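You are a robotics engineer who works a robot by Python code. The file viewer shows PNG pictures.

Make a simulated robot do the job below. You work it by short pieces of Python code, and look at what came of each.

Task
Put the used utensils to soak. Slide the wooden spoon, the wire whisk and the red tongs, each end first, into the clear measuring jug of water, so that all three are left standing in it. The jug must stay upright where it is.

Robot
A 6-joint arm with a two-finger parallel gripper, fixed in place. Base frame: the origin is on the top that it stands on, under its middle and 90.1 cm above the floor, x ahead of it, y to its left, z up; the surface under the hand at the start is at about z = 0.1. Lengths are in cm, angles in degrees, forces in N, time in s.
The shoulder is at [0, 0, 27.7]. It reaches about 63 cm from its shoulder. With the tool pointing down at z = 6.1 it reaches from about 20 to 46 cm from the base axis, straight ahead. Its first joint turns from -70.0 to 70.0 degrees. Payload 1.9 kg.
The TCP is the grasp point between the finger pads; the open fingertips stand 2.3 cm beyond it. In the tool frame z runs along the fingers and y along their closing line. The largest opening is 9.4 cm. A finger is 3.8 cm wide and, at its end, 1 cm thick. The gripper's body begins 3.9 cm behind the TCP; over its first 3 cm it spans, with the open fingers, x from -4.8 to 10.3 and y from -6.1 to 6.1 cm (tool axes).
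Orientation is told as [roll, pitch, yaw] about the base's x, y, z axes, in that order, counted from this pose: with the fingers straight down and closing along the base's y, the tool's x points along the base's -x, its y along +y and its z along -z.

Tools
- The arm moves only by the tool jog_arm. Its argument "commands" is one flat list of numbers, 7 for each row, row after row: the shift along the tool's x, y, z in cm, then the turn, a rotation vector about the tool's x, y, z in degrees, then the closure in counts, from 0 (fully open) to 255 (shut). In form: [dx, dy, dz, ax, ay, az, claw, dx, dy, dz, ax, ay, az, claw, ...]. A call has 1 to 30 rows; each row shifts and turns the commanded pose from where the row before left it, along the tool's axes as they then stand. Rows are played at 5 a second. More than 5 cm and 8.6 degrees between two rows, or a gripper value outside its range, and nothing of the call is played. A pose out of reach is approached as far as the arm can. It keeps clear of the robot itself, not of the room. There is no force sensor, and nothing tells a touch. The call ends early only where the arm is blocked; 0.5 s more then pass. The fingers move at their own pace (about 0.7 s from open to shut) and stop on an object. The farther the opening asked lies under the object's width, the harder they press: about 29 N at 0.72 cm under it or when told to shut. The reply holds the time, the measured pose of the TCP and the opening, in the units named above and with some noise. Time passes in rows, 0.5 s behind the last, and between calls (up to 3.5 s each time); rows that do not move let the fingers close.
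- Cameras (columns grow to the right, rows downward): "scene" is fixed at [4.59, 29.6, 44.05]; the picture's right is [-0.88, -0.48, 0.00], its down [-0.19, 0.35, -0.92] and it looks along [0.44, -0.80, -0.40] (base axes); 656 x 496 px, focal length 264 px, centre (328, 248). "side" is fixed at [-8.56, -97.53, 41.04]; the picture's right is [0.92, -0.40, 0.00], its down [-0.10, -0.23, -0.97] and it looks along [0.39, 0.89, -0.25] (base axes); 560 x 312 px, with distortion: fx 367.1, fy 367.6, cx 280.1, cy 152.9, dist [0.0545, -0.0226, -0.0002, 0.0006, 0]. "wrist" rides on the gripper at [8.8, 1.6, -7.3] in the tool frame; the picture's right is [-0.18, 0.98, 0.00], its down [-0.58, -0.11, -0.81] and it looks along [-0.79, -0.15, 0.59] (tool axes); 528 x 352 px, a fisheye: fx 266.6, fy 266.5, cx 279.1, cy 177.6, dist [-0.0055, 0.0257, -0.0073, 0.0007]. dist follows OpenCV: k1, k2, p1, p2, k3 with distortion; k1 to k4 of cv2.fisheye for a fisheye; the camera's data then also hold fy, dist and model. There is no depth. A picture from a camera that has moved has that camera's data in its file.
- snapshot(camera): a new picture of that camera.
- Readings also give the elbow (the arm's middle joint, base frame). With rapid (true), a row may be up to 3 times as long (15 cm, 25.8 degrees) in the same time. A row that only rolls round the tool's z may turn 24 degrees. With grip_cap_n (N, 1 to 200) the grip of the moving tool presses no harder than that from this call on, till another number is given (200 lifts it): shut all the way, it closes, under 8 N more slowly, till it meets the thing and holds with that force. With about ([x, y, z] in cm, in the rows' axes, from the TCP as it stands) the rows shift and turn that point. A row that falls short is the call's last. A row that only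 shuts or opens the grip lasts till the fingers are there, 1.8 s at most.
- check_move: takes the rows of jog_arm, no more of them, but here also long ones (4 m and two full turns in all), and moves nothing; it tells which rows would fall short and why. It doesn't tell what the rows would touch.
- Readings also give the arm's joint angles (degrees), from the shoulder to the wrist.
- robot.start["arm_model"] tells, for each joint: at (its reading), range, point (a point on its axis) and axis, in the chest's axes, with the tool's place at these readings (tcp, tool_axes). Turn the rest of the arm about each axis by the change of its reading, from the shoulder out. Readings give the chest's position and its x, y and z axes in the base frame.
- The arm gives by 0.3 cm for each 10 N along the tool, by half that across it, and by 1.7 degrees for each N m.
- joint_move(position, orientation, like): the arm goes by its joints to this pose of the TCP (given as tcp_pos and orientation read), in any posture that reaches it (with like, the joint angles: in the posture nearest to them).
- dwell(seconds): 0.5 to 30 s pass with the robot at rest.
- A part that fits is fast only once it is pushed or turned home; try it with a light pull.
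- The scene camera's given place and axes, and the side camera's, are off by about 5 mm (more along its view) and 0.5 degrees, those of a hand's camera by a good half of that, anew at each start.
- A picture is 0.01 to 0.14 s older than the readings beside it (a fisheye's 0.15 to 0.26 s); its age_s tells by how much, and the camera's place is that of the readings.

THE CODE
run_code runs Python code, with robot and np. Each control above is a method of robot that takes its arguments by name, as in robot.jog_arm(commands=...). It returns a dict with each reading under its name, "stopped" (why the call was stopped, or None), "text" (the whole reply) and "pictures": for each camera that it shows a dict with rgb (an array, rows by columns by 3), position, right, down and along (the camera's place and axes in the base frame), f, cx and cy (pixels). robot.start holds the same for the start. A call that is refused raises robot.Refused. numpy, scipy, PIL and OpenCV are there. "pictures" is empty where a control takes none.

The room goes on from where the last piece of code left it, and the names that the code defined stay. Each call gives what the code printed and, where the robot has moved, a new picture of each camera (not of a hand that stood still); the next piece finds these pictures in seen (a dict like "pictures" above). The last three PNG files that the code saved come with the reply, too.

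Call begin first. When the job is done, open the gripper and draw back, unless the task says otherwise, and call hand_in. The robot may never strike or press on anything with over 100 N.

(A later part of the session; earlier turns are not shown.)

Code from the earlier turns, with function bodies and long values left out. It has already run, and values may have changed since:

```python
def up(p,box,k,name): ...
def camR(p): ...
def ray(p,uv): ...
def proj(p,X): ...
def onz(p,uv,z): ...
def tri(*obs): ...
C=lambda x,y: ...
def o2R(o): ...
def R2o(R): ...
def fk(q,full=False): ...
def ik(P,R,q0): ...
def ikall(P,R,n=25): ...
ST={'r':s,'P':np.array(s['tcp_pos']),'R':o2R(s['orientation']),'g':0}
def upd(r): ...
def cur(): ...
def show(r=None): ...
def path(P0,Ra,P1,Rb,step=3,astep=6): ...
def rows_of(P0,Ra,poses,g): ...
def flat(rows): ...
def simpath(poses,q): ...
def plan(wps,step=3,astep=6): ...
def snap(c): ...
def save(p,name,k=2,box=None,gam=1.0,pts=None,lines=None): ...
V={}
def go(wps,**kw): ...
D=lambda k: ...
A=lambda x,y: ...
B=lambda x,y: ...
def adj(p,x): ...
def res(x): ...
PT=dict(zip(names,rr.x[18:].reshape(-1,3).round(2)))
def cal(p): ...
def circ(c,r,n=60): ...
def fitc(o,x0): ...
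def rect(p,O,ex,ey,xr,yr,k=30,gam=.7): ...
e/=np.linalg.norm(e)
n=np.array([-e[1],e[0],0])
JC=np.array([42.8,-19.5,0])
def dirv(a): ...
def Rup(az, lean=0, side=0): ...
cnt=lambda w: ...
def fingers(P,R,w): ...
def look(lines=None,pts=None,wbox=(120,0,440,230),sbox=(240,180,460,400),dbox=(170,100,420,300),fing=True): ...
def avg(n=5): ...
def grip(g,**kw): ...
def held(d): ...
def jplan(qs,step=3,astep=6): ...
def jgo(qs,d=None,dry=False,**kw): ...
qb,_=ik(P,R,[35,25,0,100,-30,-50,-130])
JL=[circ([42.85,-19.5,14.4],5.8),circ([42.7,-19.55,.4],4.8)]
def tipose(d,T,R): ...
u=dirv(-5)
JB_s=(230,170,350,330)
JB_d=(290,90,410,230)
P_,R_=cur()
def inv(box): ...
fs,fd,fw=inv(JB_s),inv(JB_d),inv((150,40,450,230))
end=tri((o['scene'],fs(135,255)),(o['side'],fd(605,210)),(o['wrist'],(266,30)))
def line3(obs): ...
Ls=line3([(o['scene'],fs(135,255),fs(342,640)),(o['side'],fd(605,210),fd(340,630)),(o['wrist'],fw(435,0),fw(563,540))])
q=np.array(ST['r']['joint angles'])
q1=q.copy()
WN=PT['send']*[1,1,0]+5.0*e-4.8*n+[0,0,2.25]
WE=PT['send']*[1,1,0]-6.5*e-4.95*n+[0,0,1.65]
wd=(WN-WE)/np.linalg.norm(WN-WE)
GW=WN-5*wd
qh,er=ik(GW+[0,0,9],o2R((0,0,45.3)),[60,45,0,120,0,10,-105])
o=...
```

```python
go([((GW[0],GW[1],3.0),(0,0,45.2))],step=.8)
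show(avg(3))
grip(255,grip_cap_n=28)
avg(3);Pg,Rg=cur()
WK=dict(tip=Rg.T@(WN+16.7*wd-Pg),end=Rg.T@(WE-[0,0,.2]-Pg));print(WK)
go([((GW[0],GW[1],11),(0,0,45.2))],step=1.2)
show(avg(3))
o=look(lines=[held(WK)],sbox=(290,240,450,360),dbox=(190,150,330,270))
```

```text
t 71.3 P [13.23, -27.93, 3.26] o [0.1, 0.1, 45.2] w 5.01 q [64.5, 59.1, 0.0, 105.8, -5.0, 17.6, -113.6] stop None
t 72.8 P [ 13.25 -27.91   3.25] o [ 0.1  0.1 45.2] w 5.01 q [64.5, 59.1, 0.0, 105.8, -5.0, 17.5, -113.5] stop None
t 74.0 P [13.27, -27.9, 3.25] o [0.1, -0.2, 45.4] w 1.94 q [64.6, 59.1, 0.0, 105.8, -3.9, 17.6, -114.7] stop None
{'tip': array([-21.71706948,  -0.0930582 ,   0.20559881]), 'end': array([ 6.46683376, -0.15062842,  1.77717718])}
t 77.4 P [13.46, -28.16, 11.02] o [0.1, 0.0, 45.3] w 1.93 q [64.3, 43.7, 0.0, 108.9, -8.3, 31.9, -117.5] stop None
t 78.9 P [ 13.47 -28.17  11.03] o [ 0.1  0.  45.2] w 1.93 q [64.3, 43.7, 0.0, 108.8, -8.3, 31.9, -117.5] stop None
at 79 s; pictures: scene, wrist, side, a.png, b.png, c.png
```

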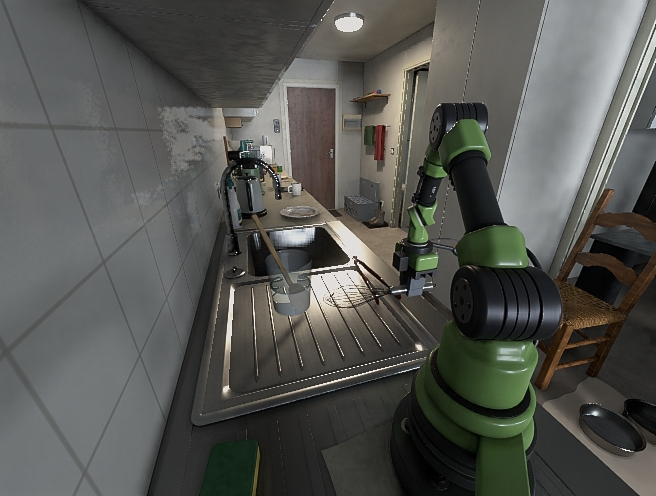

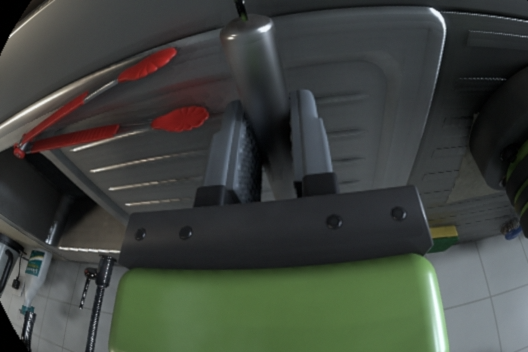

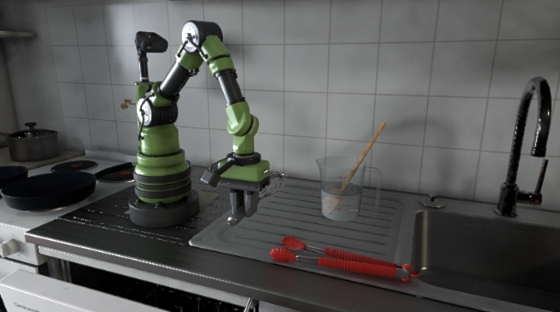

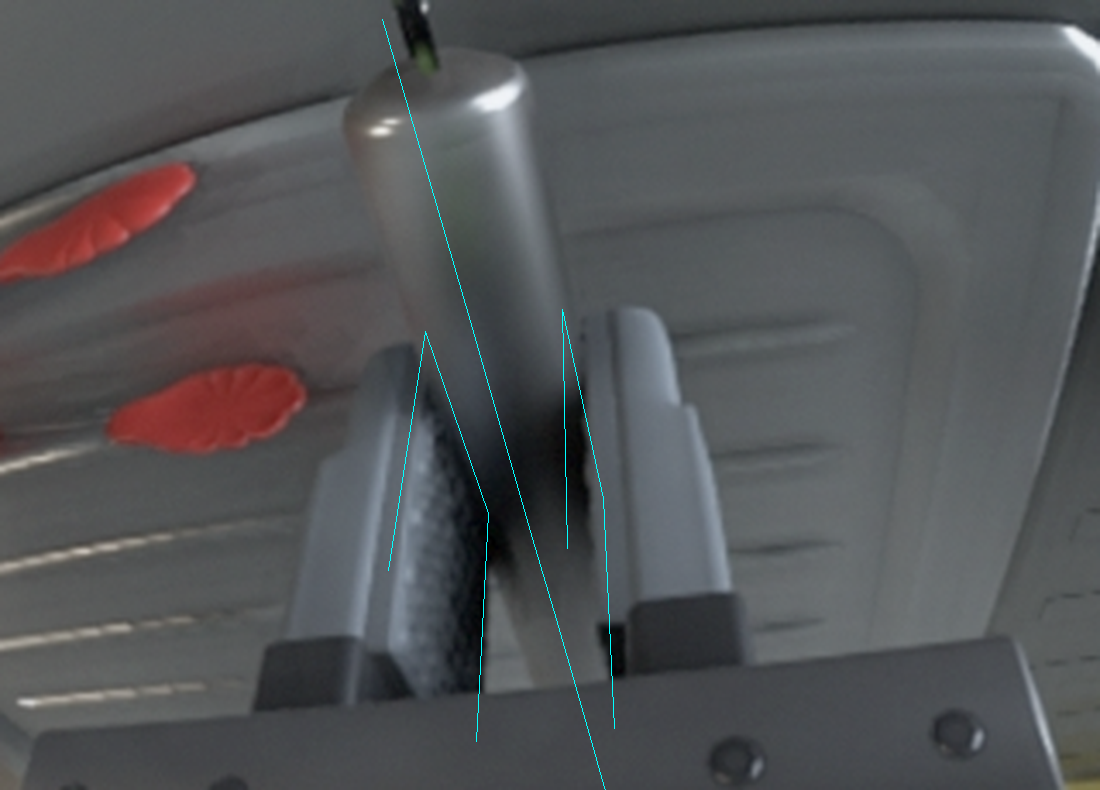

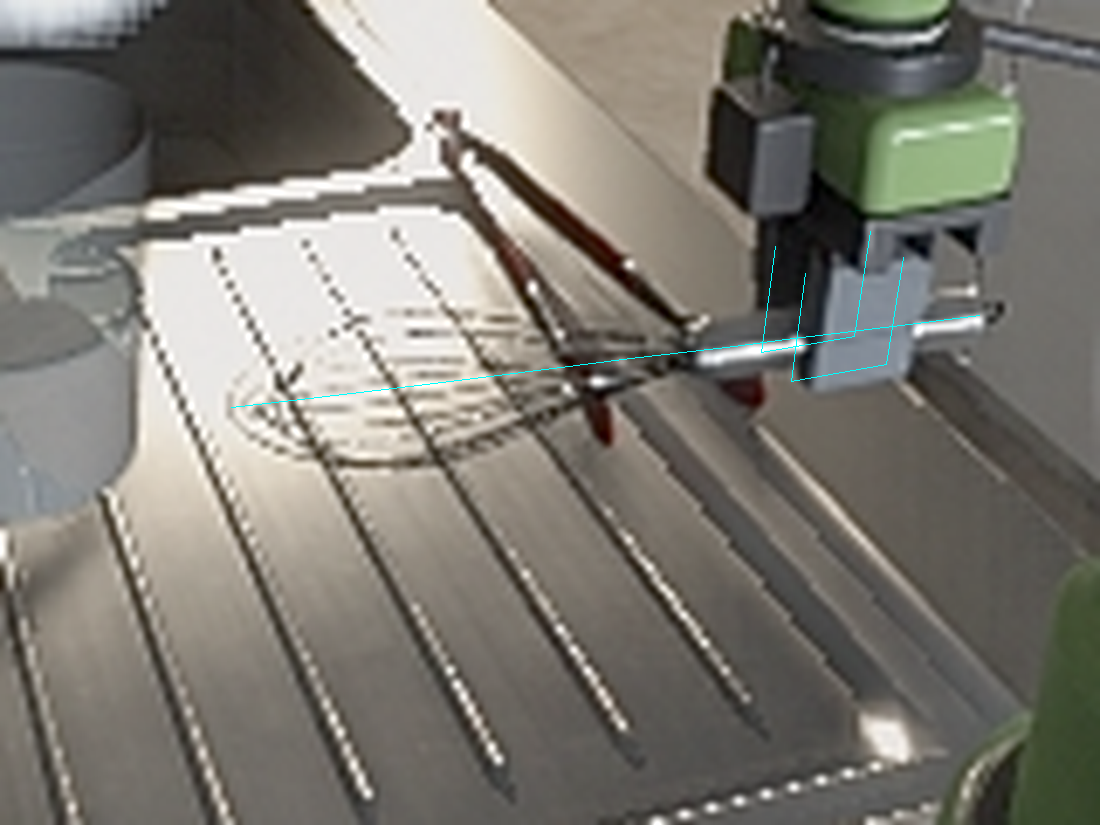

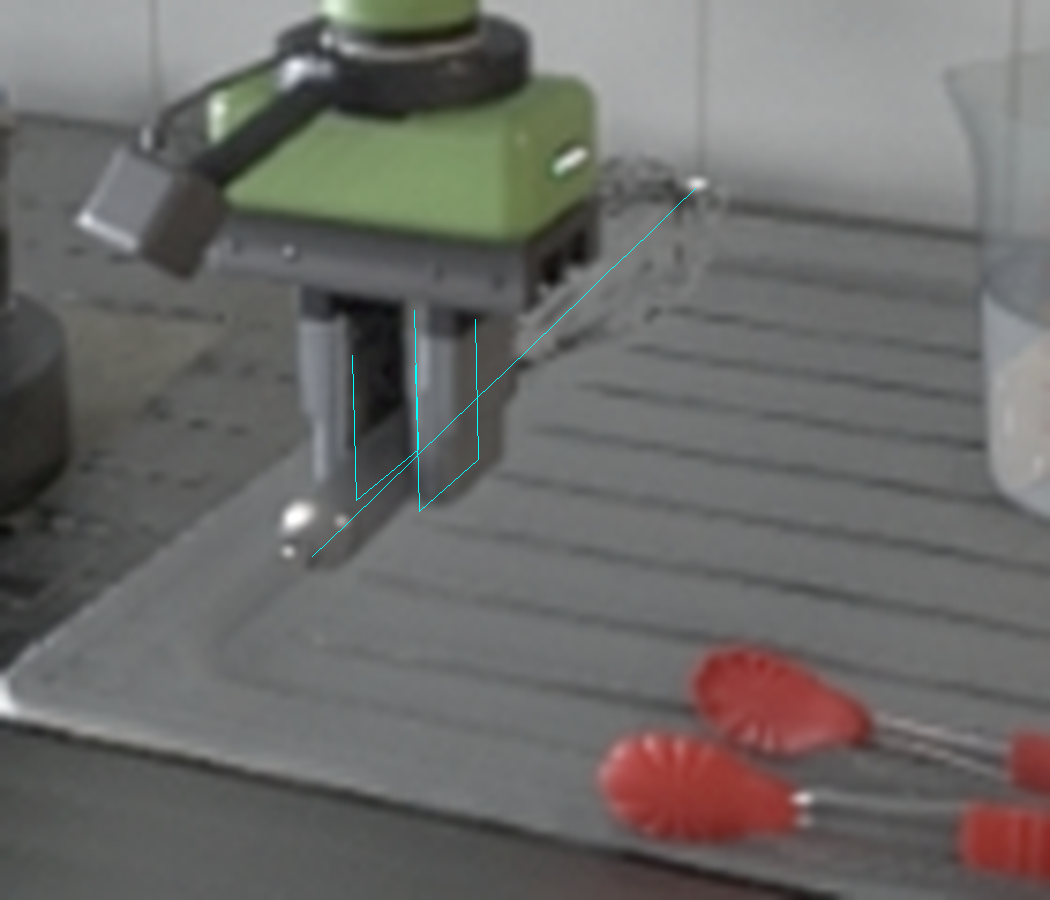

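```python
WK['end']=np.array([6.2,0,1.7]);WK['tip']=np.array([-21.8,0,.25])
def axv(laz,lean): return np.array([0,0,1.])*np.cos(np.radians(lean))+dirv(laz)*np.sin(np.radians(lean))
def Rfor(d,a,az):
    at=d['end']-d['tip'];at=at/np.linalg.norm(at)
    zt=np.array([0,0,1.])-at*at[2];zt/=np.linalg.norm(zt)
    zb=dirv(az)-a*(a@dirv(az));zb/=np.linalg.norm(zb)
    return np.array([a,np.cross(zb,a),zb]).T@np.array([at,np.cross(zt,at),zt])
def wpose(H,laz,lean,az):
    a=axv(laz,lean);R=Rfor(WK,a,az);return tipose(WK,JC+np.array(H)-4.5*a,R)
prof=np.array([[0,0],[.3,.9],[1,1.6],[2,2.2],[3,2.5],[4.5,2.65],[6,2.55],[8,2.2],[11,1.5],[14,.8],[16.4,.4],[16.5,1.05],[28,1.05]])
def wclear(H,laz,lean):
    a=axv(laz,lean);T=np.array(H)-4.5*a;b=np.cross(a,[0,1,0]);b/=np.linalg.norm(b);c=np.cross(a,b)
    ss=np.arange(0,28,.1);th=np.linspace(0,6.283,36)
    X=(T+ss[:,None,None]*a+np.interp(ss,*prof.T)[:,None,None]*(np.cos(th)[None,:,None]*b+np.sin(th)[None,:,None]*c)).reshape(-1,3)
    r=np.hypot(X[:,0],X[:,1]);cl=4.6+X[:,2]/14.4-r
    return dict(zmin=X[:,2].min().round(2),low=cl[X[:,2]<10].min().round(2) if (X[:,2]<10).any() else None,rim=cl[(X[:,2]<14.5)&(X[:,2]>10)].min().round(2) if (X[:,2]<14.4).any() else None)
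WP=[((-1.8,.3,21.5),10,8,10),((-1.9,.3,10.8),10,8,10),((-.5,.3,8.6),15,12,12),((-.8,0,5.3),22,18,15),((-1,-.5,4.8),30,26,20),((-1.1,-.6,4.7),30,28,20)]
qq=qb
for w in WP:
    P,R=wpose(*w);qq,er=ik(P,R,qq);print(w,P.round(1),qq,er,wclear(*w[:3]))
qa,_=ik(np.array([20,-25,30.]),o2R((0,0,45)),ST['r']['joint angles']);print(qa,_)
qb2,_=ik(*wpose(*WP[0]),qb)
qm=qb2.copy();qm[0]+=10
jgo([qa,qm,qb2],WK,dry=True)
```

```text
((-1.8, 0.3, 21.5), 10, 8, 10) [ 42.  -19.   38.8] [  40.5   30.5    0.    90.8  -54.6  -63.3 -108.3] 0.0 {'zmin': np.float64(17.04), 'low': None, 'rim': None}
((-1.9, 0.3, 10.8), 10, 8, 10) [ 41.9 -19.   28.1] [  40.6   44.3    0.    99.6  -38.2  -75.  -128.4] 0.0 {'zmin': np.float64(6.34), 'low': np.float64(0.67), 'rim': np.float64(0.71)}
((-0.5, 0.3, 8.6), 15, 12, 12) [ 44.4 -18.5  25.8] [  37.8   49.5    0.    91.5  -43.3  -68.6 -127.5] 0.0 {'zmin': np.float64(4.2), 'low': np.float64(1.83), 'rim': np.float64(2.31)}
((-0.8, 0, 5.3), 22, 18, 15) [ 45.7 -17.8  22.1] [  36.    54.8    0.    86.   -50.   -63.2 -128.2] 0.0 {'zmin': np.float64(1.02), 'low': np.float64(1.21), 'rim': np.float64(2.57)}
((-1, -0.5, 4.8), 30, 26, 20) [ 47.2 -16.6  20.9] [  33.3   56.5    0.    78.4  -64.6  -55.1 -121.8] 0.0 {'zmin': np.float64(0.63), 'low': np.float64(0.66), 'rim': np.float64(1.4)}
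((-1.1, -0.6, 4.7), 30, 28, 20) [ 47.5 -16.4  20.6] [  32.4   56.8    0.    77.1  -67.4  -52.3 -120.5] 0.0 {'zmin': np.float64(0.57), 'low': np.float64(0.46), 'rim': np.float64(1.11)}
[  51.3   22.3    0.    85.7  -24.8   85.6 -121.2] 0.0
0 [  63.   41.    0.  106.  -10.   39. -118.] [ 14.5 -28.4  13.1] [ 29.8 -12.8  12.8] [ 10.2 -32.9  11.4] cam [  6.2 -34.7  21.1]
2 [  59.   36.    0.  100.  -14.   52. -119.] [ 16.5 -28.4  17.6] [ 31.6 -12.7  17.2] [ 12.2 -32.9  15.9] cam [  8.4 -34.8  25.7]
4 [  56.   30.    0.   94.  -19.   65. -120.] [ 18.2 -27.7  22.4] [ 33.3 -11.9  22. ] [ 13.9 -32.2  20.8] cam [ 10.1 -34.   30.5]
6 [  53.   25.    0.   89.  -23.   79. -121.] [ 19.5 -26.2  27.4] [ 34.8 -10.6  27. ] [ 15.2 -30.6  25.7] cam [ 11.3 -32.4  35.4]
8 [  51.   23.    0.   86.  -26.   80. -121.] [ 20.2 -26.7  29.7] [ 34.8 -10.6  28.1] [ 16.  -31.4  28.4] cam [ 12.  -32.5  38.2]
10 [  51.   23.    0.   86.  -28.   68. -120.] [ 20.7 -29.6  29.7] [ 33.6 -12.6  25.3] [ 17.1 -34.9  29.2] cam [ 13.1 -34.7  39.1]
12 [  51.   24.    0.   87.  -31.   57. -119.] [ 21.6 -32.2  30.2] [ 32.6 -14.9  23. ] [ 18.6 -37.9  30.6] cam [ 14.4 -36.6  40.3]
14 [  51.   25.    0.   87.  -33.   46. -118.] [ 22.9 -34.5  30.9] [ 31.9 -17.2  21.2] [ 20.5 -40.3  32.3] cam [ 16.  -38.   41.6]
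16 [  51.   25.    0.   87.  -35.   34. -117.] [ 24.5 -36.2  32. ] [ 31.5 -19.6  19.7] [ 22.9 -42.   34.2] cam [ 17.9 -38.9  43. ]
18 [  51.   26.    0.   88.  -37.   23. -116.] [ 26.4 -37.3  33.2] [ 31.4 -21.8  18.7] [ 25.5 -42.9  36.2] cam [ 19.8 -39.3  44.5]
20 [  51.   26.    0.   88.  -40.   11. -115.] [ 28.4 -37.8  34.5] [ 31.7 -23.8  18.1] [ 28.3 -43.   38.2] cam [ 21.9 -39.2  45.8]
22 [  51.   27.    0.   89.  -42.   -0. -114.] [ 30.5 -37.6  35.7] [ 32.2 -25.4  17.7] [ 31.1 -42.2  40.1] cam [ 23.9 -38.5  47. ]
24 [  51.   28.    0.   89.  -44.  -12. -113.] [ 32.6 -36.7  36.8] [ 32.9 -26.6  17.4] [ 33.8 -40.7  41.7] cam [ 25.9 -37.3  48.1]
26 [  51.   28.    0.   89.  -47.  -23. -112.] [ 34.5 -35.2  37.7] [ 33.7 -27.4  17.3] [ 36.1 -38.4  43. ] cam [ 27.6 -35.8  48.9]
28 [  51.   29.    0.   90.  -49.  -35. -111.] [ 36.1 -33.1  38.3] [ 34.6 -27.6  17.3] [ 38.1 -35.4  44. ] cam [ 29.1 -33.8  49.4]
30 [  51.   30.    0.   90.  -51.  -46. -110.] [ 37.3 -30.6  38.7] [ 35.5 -27.4  17.2] [ 39.5 -32.   44.6] cam [ 30.2 -31.5  49.7]
32 [  51.   30.    0.   91.  -53.  -58. -109.] [ 38.  -27.7  38.7] [ 36.2 -26.7  17. ] [ 40.3 -28.2  44.7] cam [ 30.9 -29.1  49.7]
34 [  47.   30.    0.   91.  -55.  -63. -108.] [ 39.6 -24.   38.7] [ 37.9 -24.   16.9] [ 41.8 -23.8  44.7] cam [ 32.6 -26.   49.6]
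36 [  40.   30.    0.   91.  -55.  -63. -108.] [ 42.1 -19.2  38.7] [ 40.4 -19.5  16.9] [ 44.3 -18.8  44.7] cam [ 35.4 -22.   49.6]
36 [  40.   30.    0.   91.  -55.  -63. -108.] [ 42.1 -19.2  38.7] [ 40.4 -19.5  16.9] [ 44.3 -18.8  44.7] cam [ 35.4 -22.   49.6]
every row is in reach
at 79 s; pictures: scene, wrist, side
```

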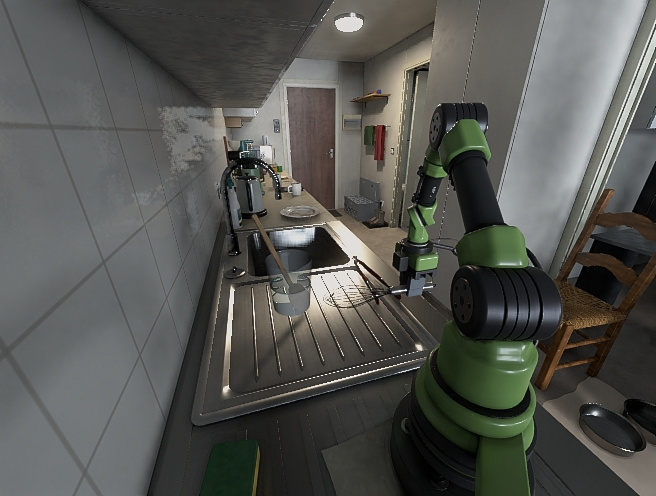

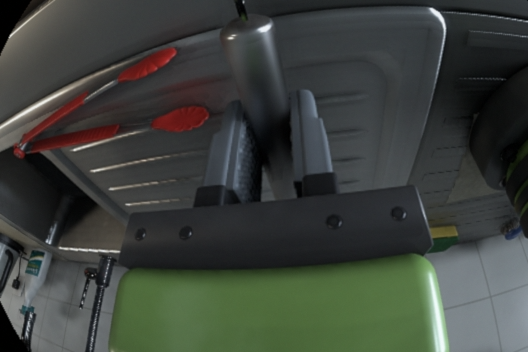

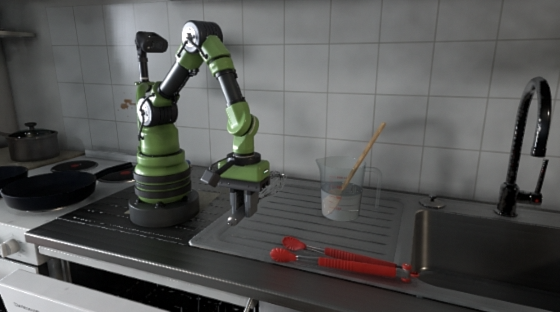

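```python
jgo([qa,qm,qb2],WK)
show(avg(3))
def wlines():
    P,R=cur();T=P+R@WK['tip'];a=R@(WK['end']-WK['tip']);a/=np.linalg.norm(a);b=np.cross(a,dirv(115));b/=np.linalg.norm(b)
    return [T+prof[:,:1]*a+sg*prof[:,1:]*b for sg in(1,-1)]
o=look(lines=wlines()+JL,sbox=(220,130,370,330),dbox=(280,40,420,230),fing=False)
```

```text
t 88.0 P [42.03, -19.11, 38.79] o [0.1, 85.0, -170.3] w 1.93 q [40.3, 30.5, 0.0, 91.1, -53.9, -63.0, -109.1] stop None
t 89.5 P [ 42.03 -19.11  38.79] o [   0.2   85.  -170.2] w 1.93 q [40.3, 30.5, 0.0, 91.1, -53.9, -63.1, -109.1] stop None
at 90 s; pictures: scene, wrist, side, a.png, b.png, c.png
```

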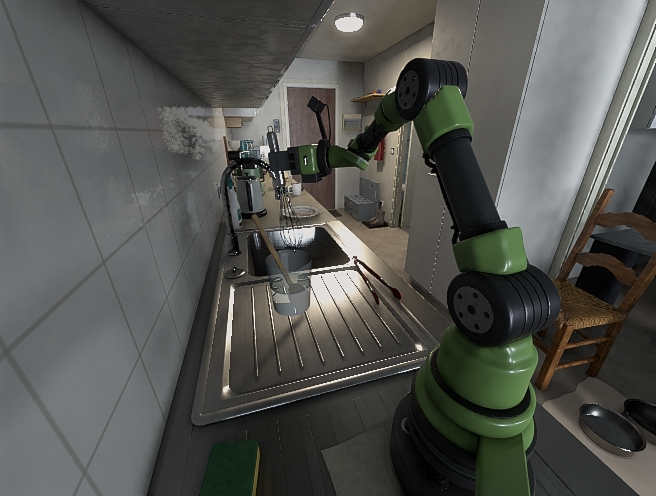

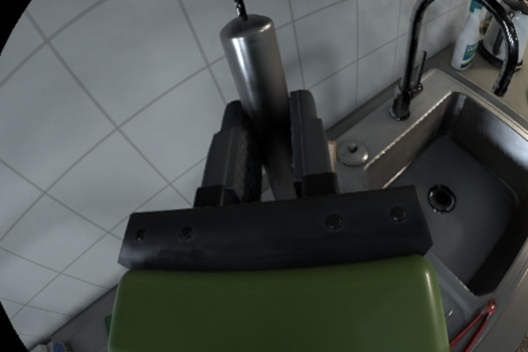

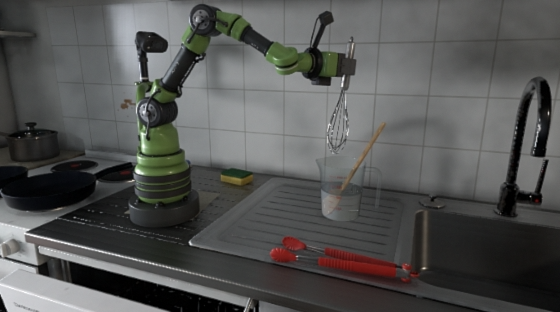

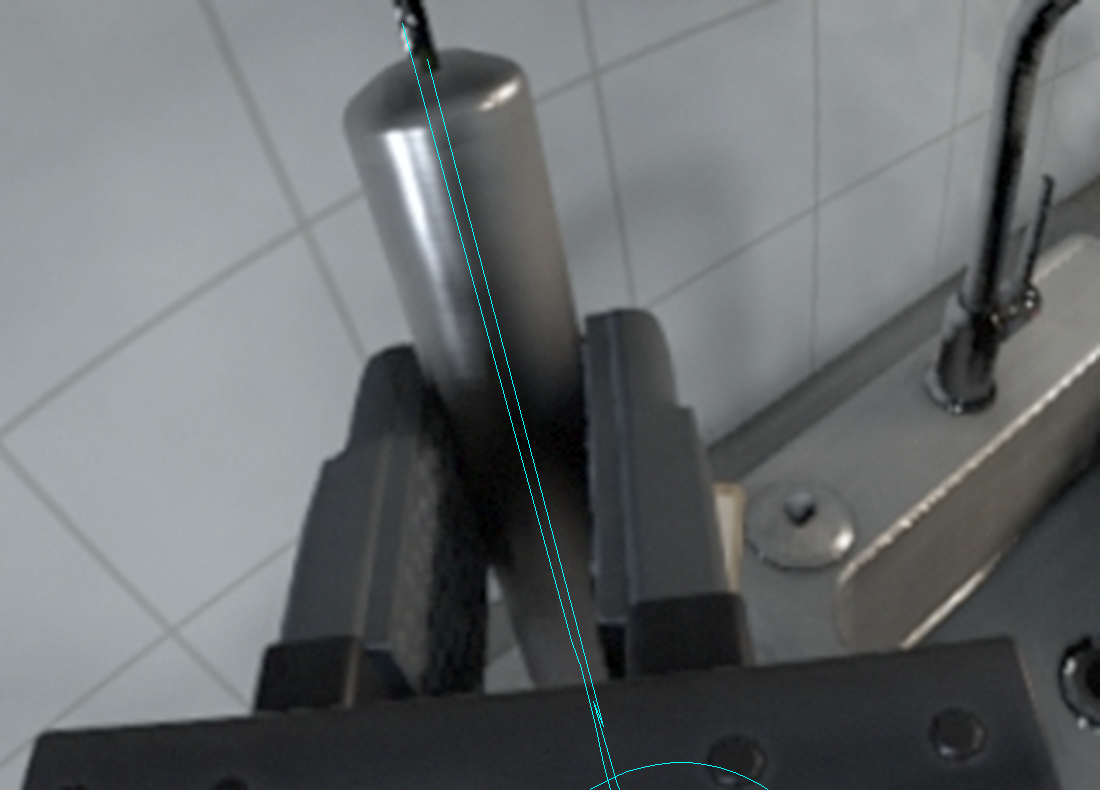

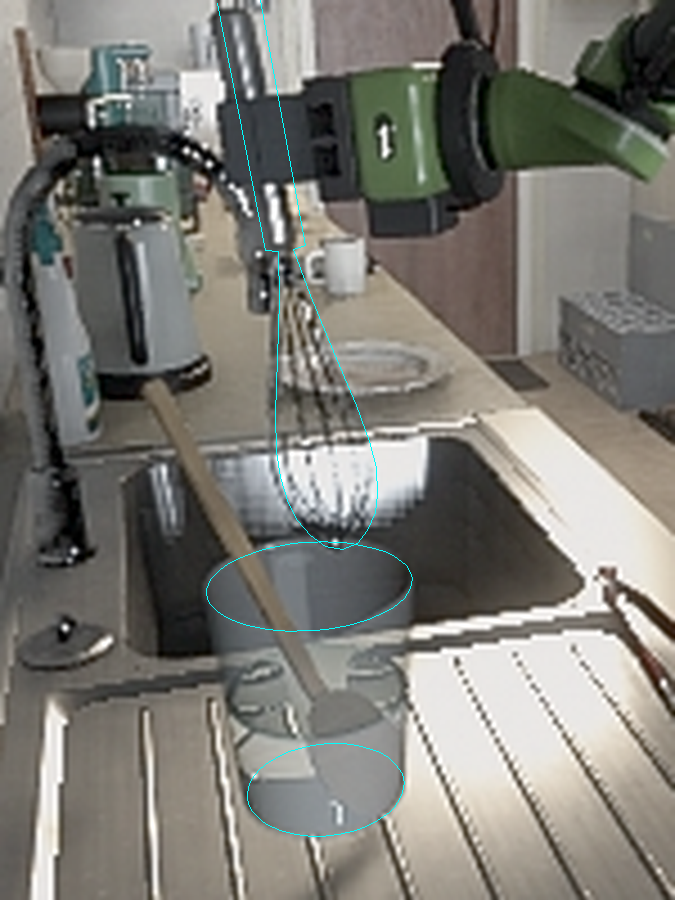

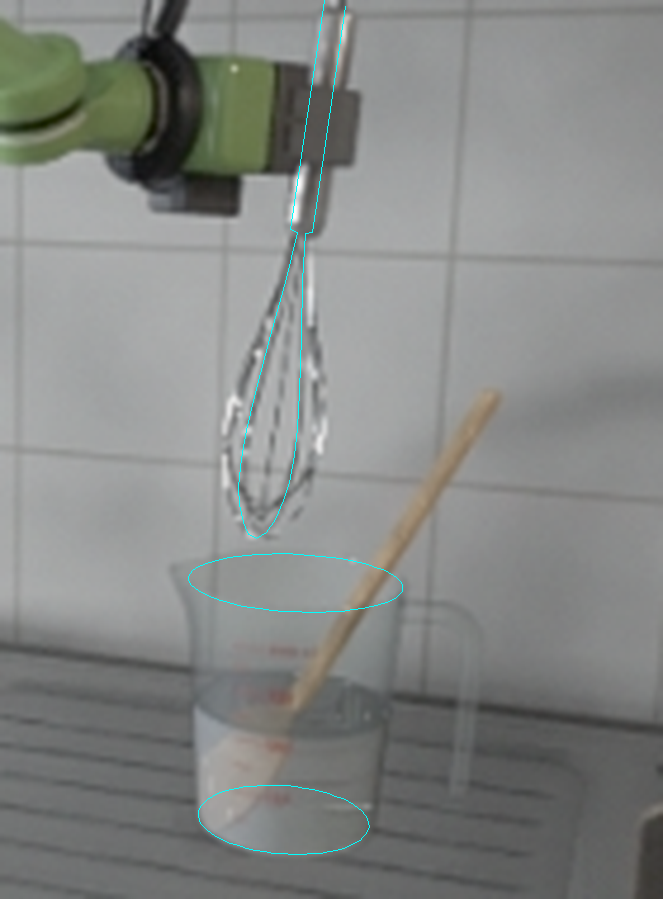

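```python
WK['tip']=np.array([-21.8,0,.5]);WK['end']=np.array([6.2,0,1.8])
go([wpose((-1.8,.2,17),10,8,10),wpose(*WP[1])],step=1)
avg(2)
pa=cal(snap('side'))
go([wpose(*WP[2])],step=.3,astep=.8)
show(avg(2))
o=look(lines=JL,sbox=JB_s,dbox=JB_d,fing=False)
save(pa,'a.png',6.4,box=JB_d,gam=.7,lines=JL)
```

```text
t 92.9 P [41.81, -18.96, 27.95] o [2.1, 84.7, -167.7] w 1.93 q [40.6, 44.3, 0.0, 99.8, -38.4, -75.0, -128.8] stop None
t 96.7 P [44.29, -18.66, 25.76] o [4.7, 80.8, -163.2] w 1.93 q [38.0, 49.3, 0.0, 91.6, -43.6, -68.5, -127.5] stop None
t 97.7 P [ 44.28 -18.66  25.72] o [   5.4   80.8 -162.8] w 1.93 q [38.0, 49.3, 0.0, 91.7, -43.6, -68.5, -127.7] stop None
at 98 s; pictures: scene, wrist, side, b.png, c.png, a.png
```

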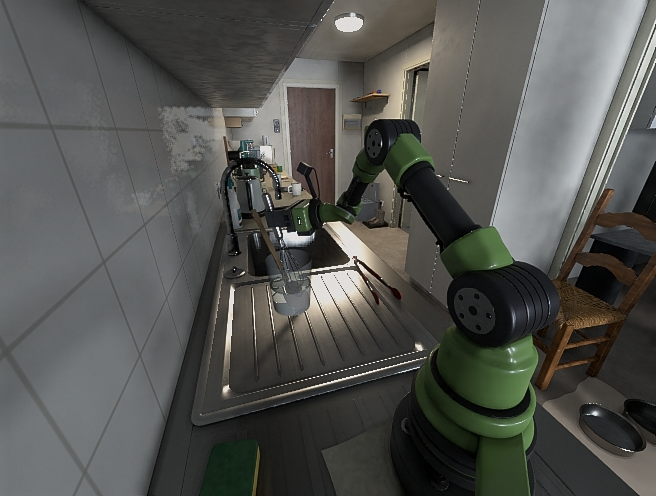

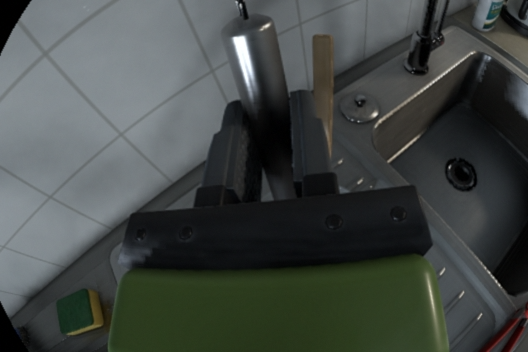

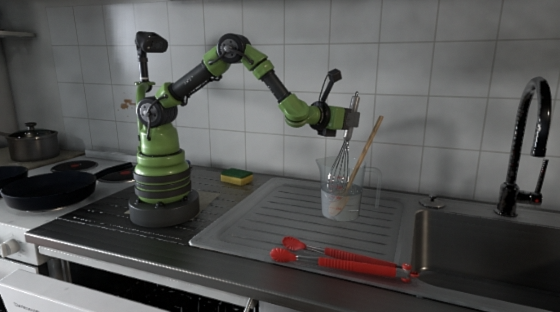

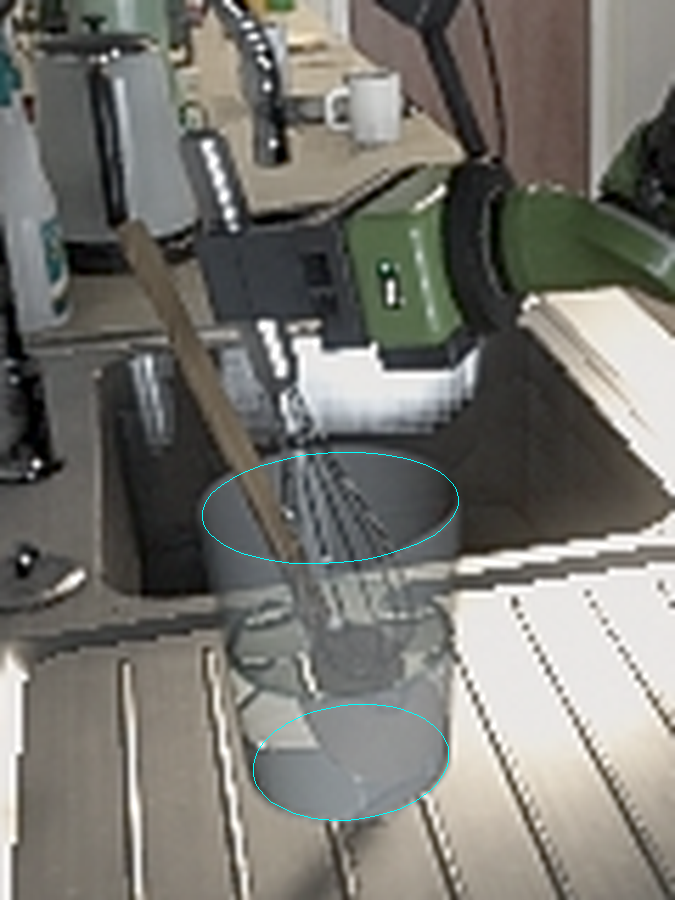

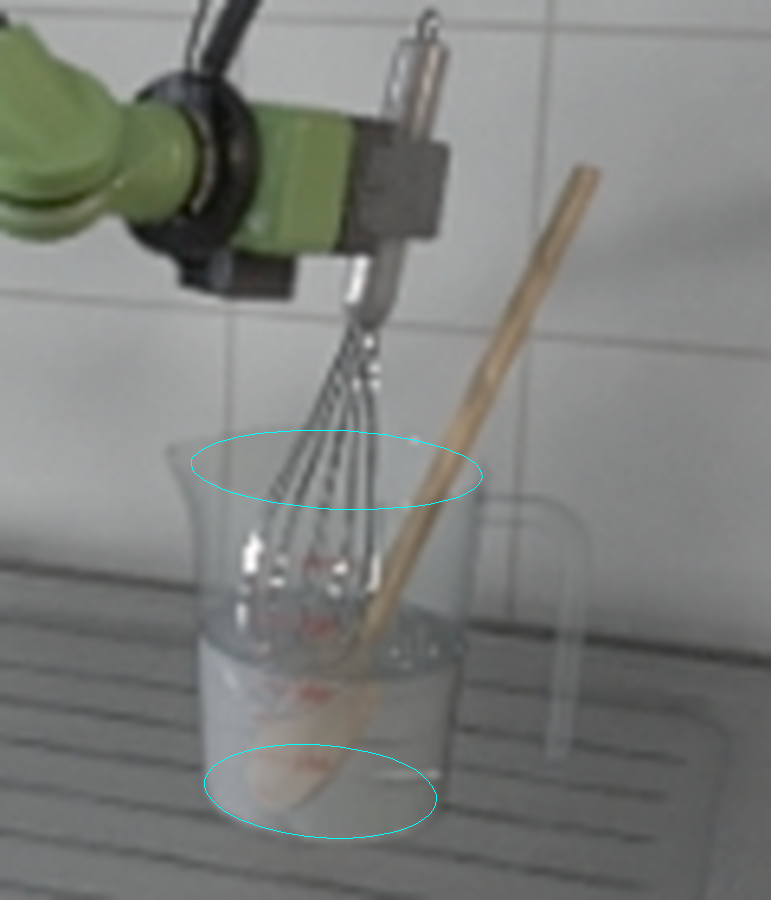

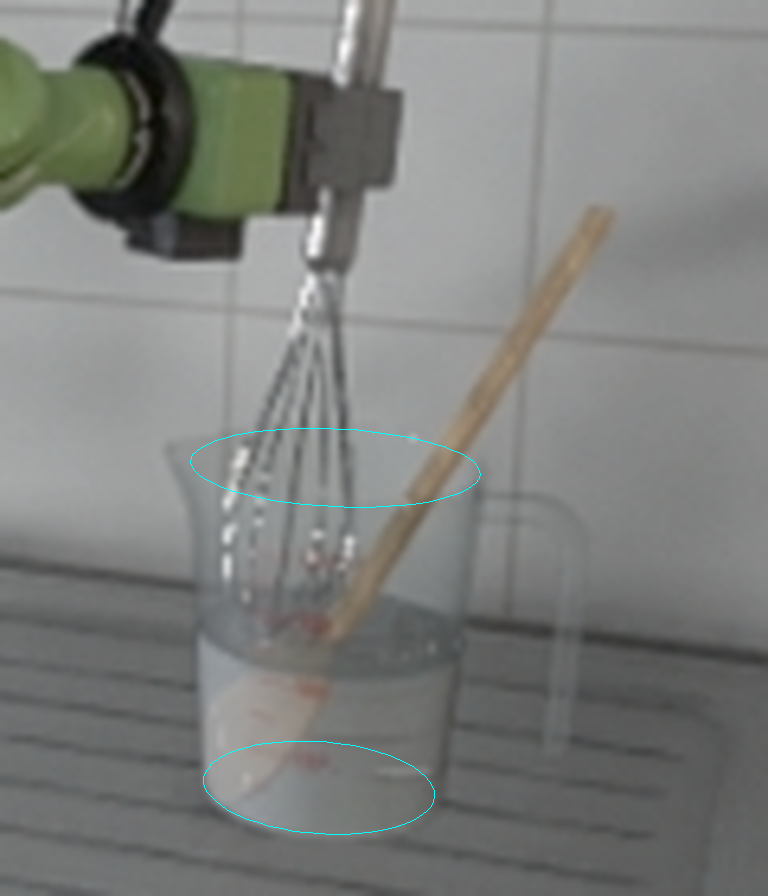

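```python
go([wpose((-.5,.2,6.8),18,15,13),wpose((-.8,0,5.4),24,19,16)],step=.3,astep=.8)
show(avg(2))
o=look(lines=JL,sbox=JB_s,dbox=JB_d,fing=False)
```

```text
t 101.5 P [45.81, -17.48, 22.17] o [9.2, 73.6, -154.8] w 1.93 q [35.6, 54.3, 0.0, 85.4, -52.7, -61.9, -126.9] stop None
t 102.5 P [ 45.81 -17.48  22.16] o [   9.2   73.6 -154.8] w 1.93 q [35.6, 54.3, 0.0, 85.4, -52.7, -61.9, -126.9] stop None
at 103 s; pictures: scene, wrist, side, a.png, b.png, c.png
```

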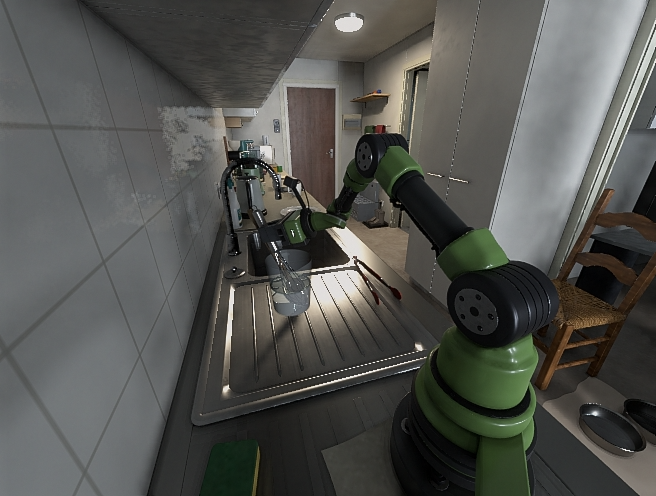

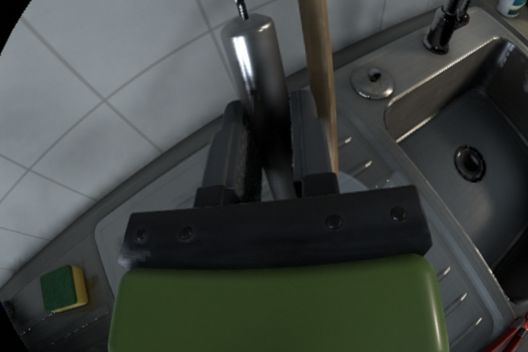

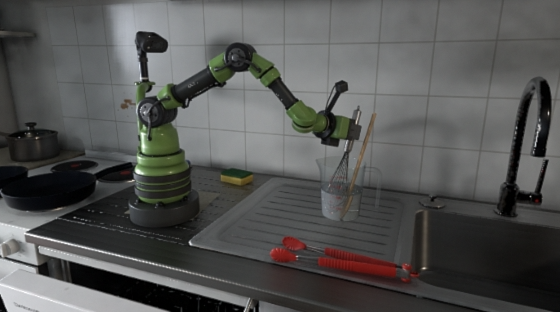

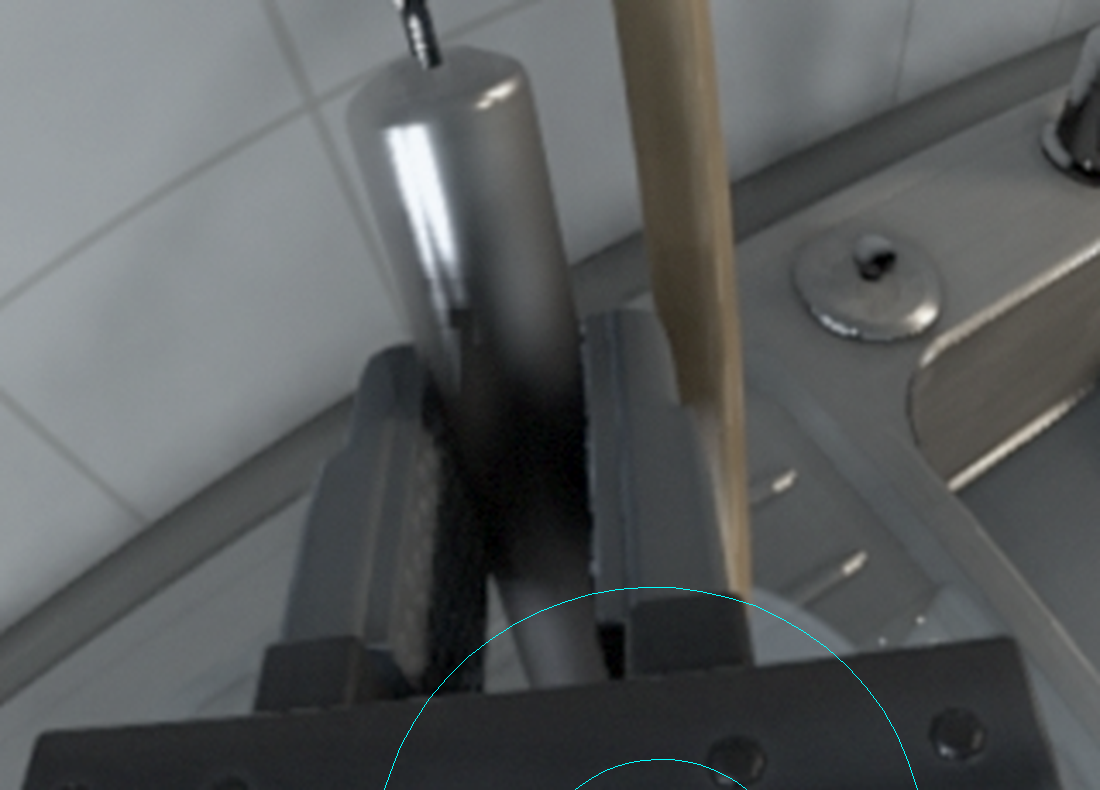

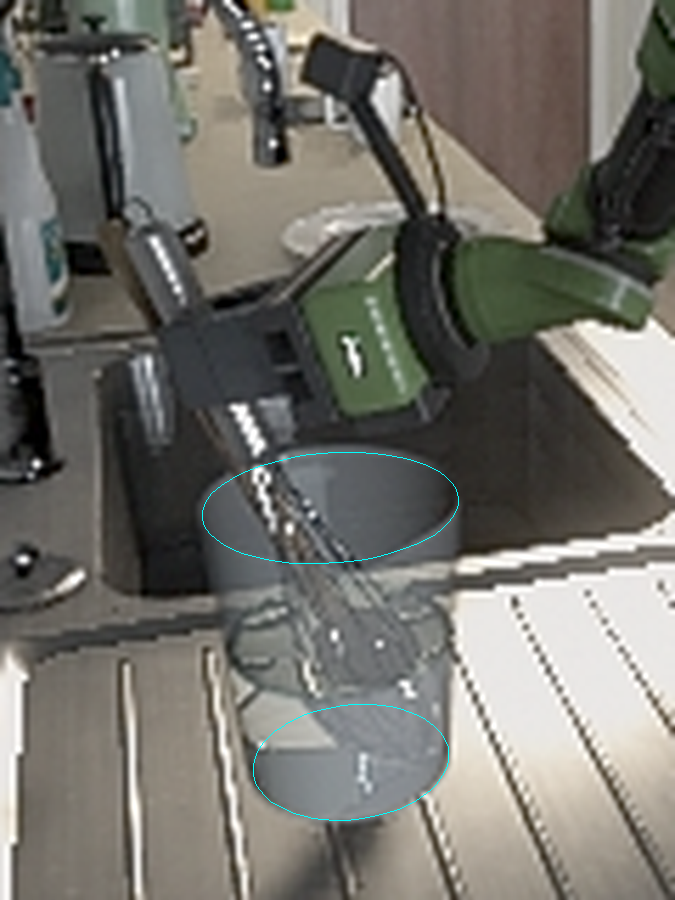

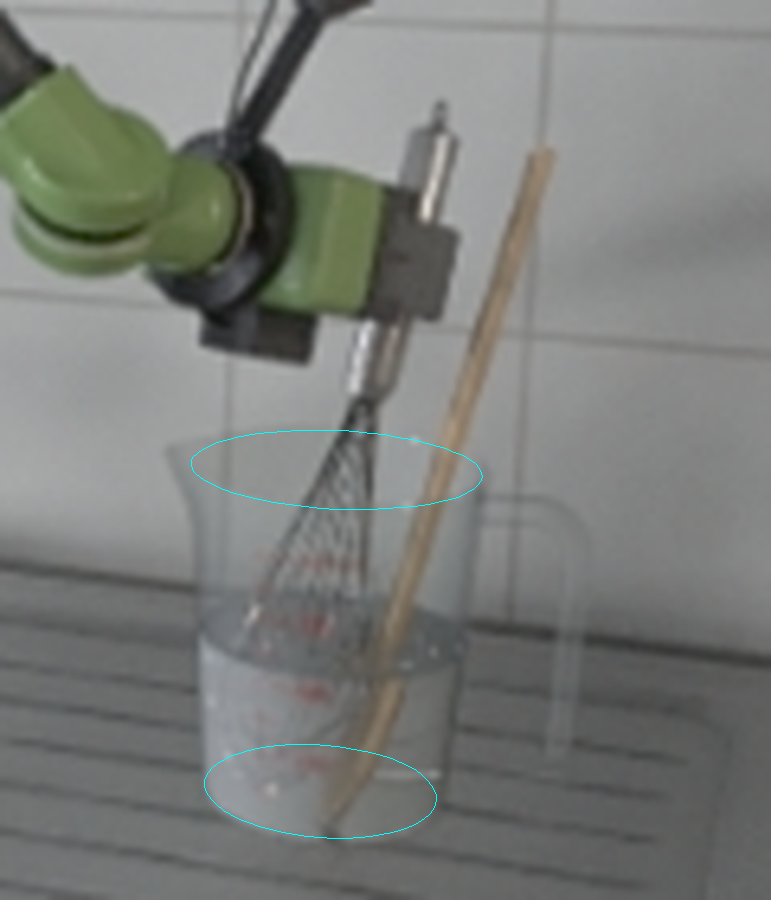

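```python
for w in[((-.9,-.4,5.0),34,24),((-.7,-.5,4.7),36,30)]:print(wclear(*w))
go([wpose((-.9,-.4,5.0),34,24,20),wpose((-.7,-.5,4.75),36,29.5,24)],step=.3,astep=.8)
show(avg(2))
o=look(lines=JL,sbox=JB_s,dbox=JB_d,fing=False)
```

```text
{'zmin': np.float64(0.8), 'low': np.float64(0.85), 'rim': np.float64(1.69)}
{'zmin': np.float64(0.61), 'low': np.float64(0.78), 'rim': np.float64(0.31)}
t 107.1 P [47.66, -15.37, 20.66] o [15.1, 63.0, -142.7] w 1.93 q [31.6, 56.8, 0.0, 75.6, -72.0, -52.8, -118.6] stop None
t 108.1 P [ 47.67 -15.36  20.65] o [  15.15   63.   -142.7 ] w 1.93 q [31.6, 56.9, 0.0, 75.6, -72.0, -52.8, -118.7] stop None
at 109 s; pictures: scene, wrist, side, a.png, b.png, c.png
```

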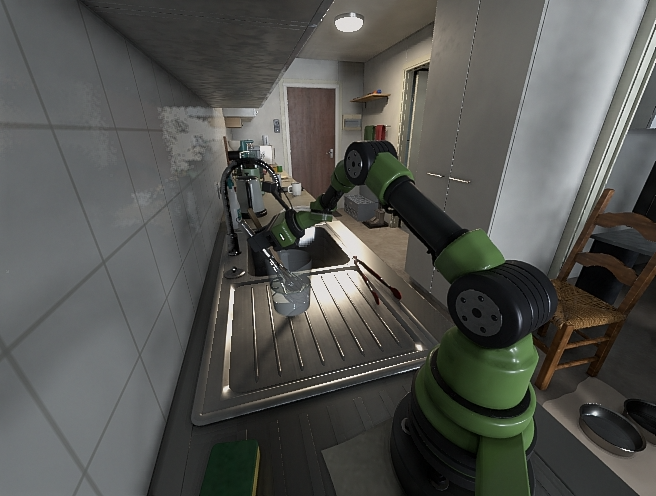

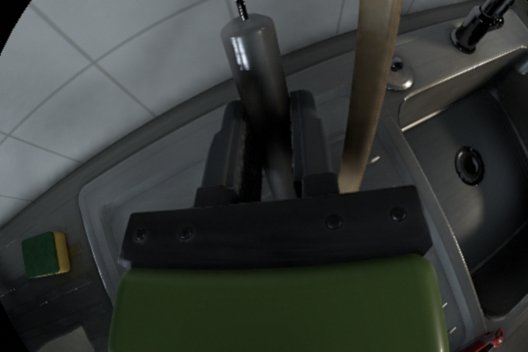

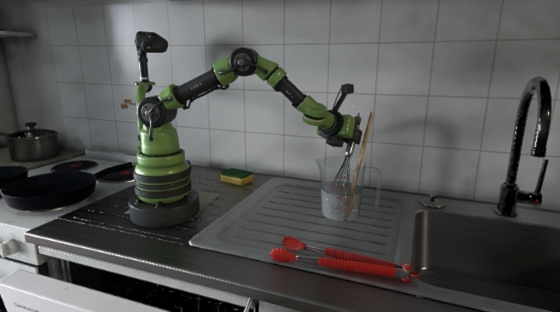

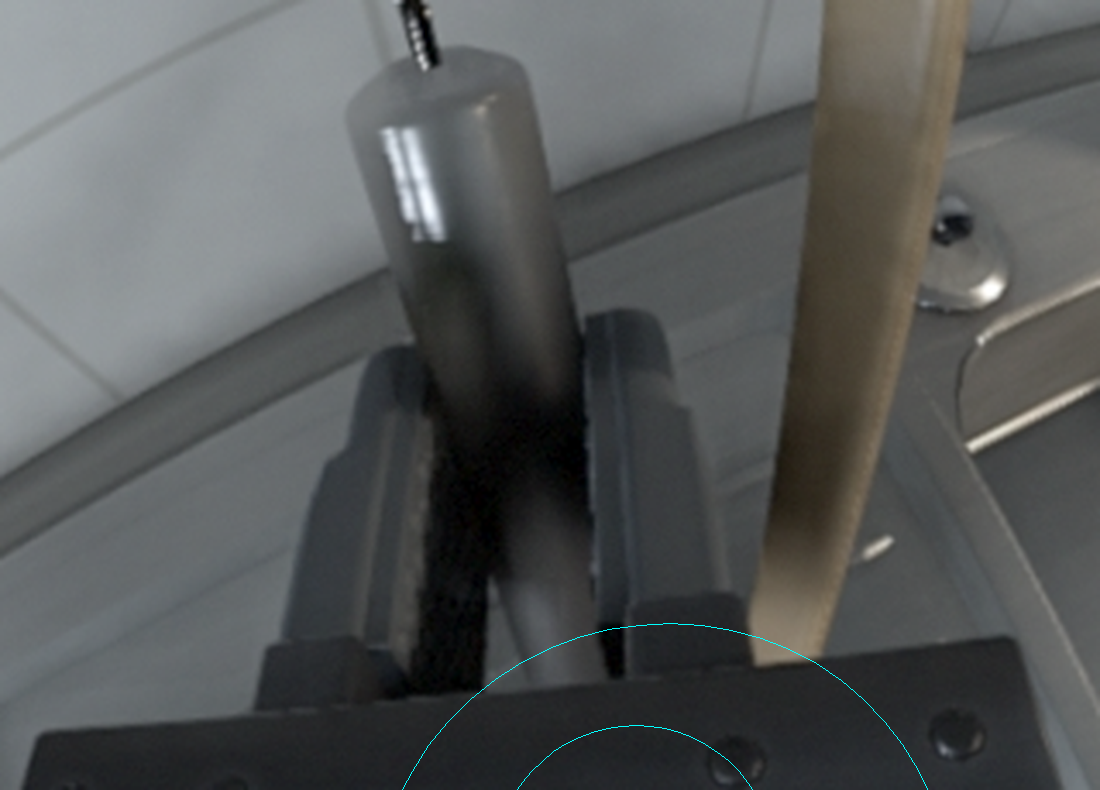

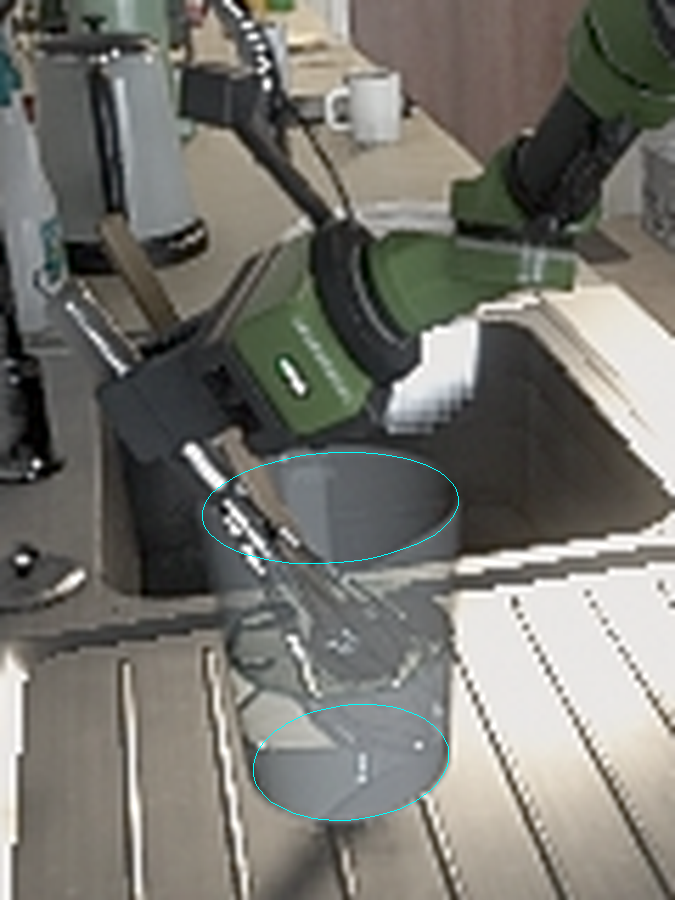

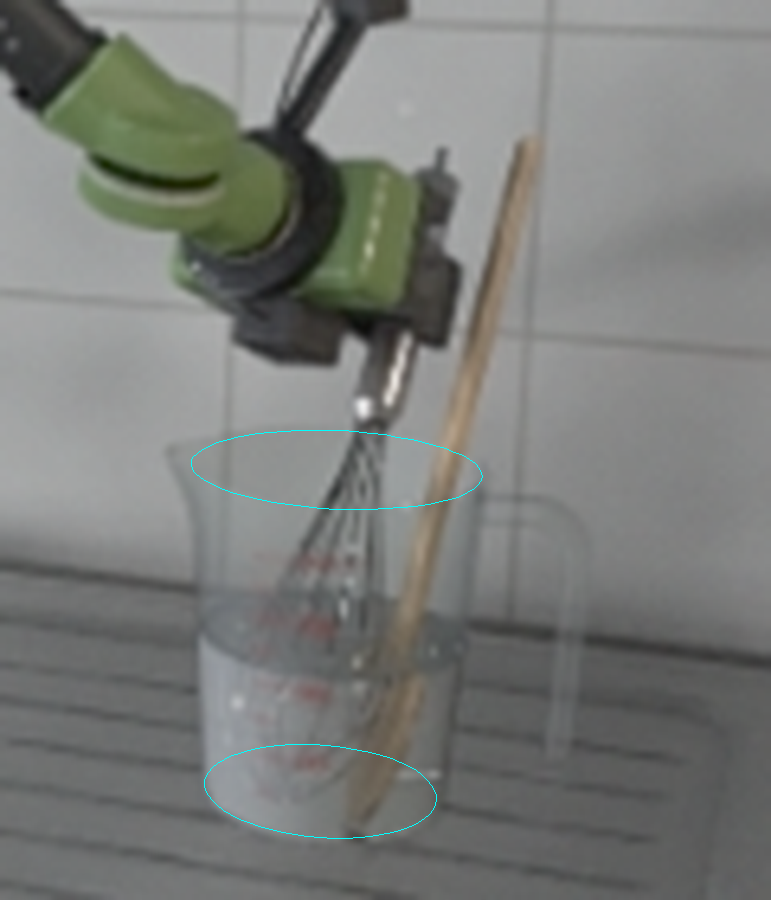

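```python
for w in(2.3,2.7,3.3):grip(cnt(w))
o=look(lines=JL,sbox=JB_s,dbox=JB_d,fing=False)
```

```text
t 109.7 P [47.67, -15.37, 20.65] o [15.1, 63.2, -142.8] w 2.35 q [31.6, 56.9, 0.0, 75.6, -72.0, -52.9, -118.7] stop None
t 110.7 P [47.67, -15.37, 20.65] o [15.1, 63.2, -142.8] w 2.72 q [31.6, 56.9, 0.0, 75.6, -72.0, -52.9, -118.7] stop None
t 111.9 P [47.67, -15.37, 20.65] o [15.1, 63.2, -142.8] w 3.34 q [31.6, 56.9, 0.0, 75.6, -72.0, -52.9, -118.7] stop None
at 112 s; pictures: scene, wrist, side, a.png, b.png, c.png
```

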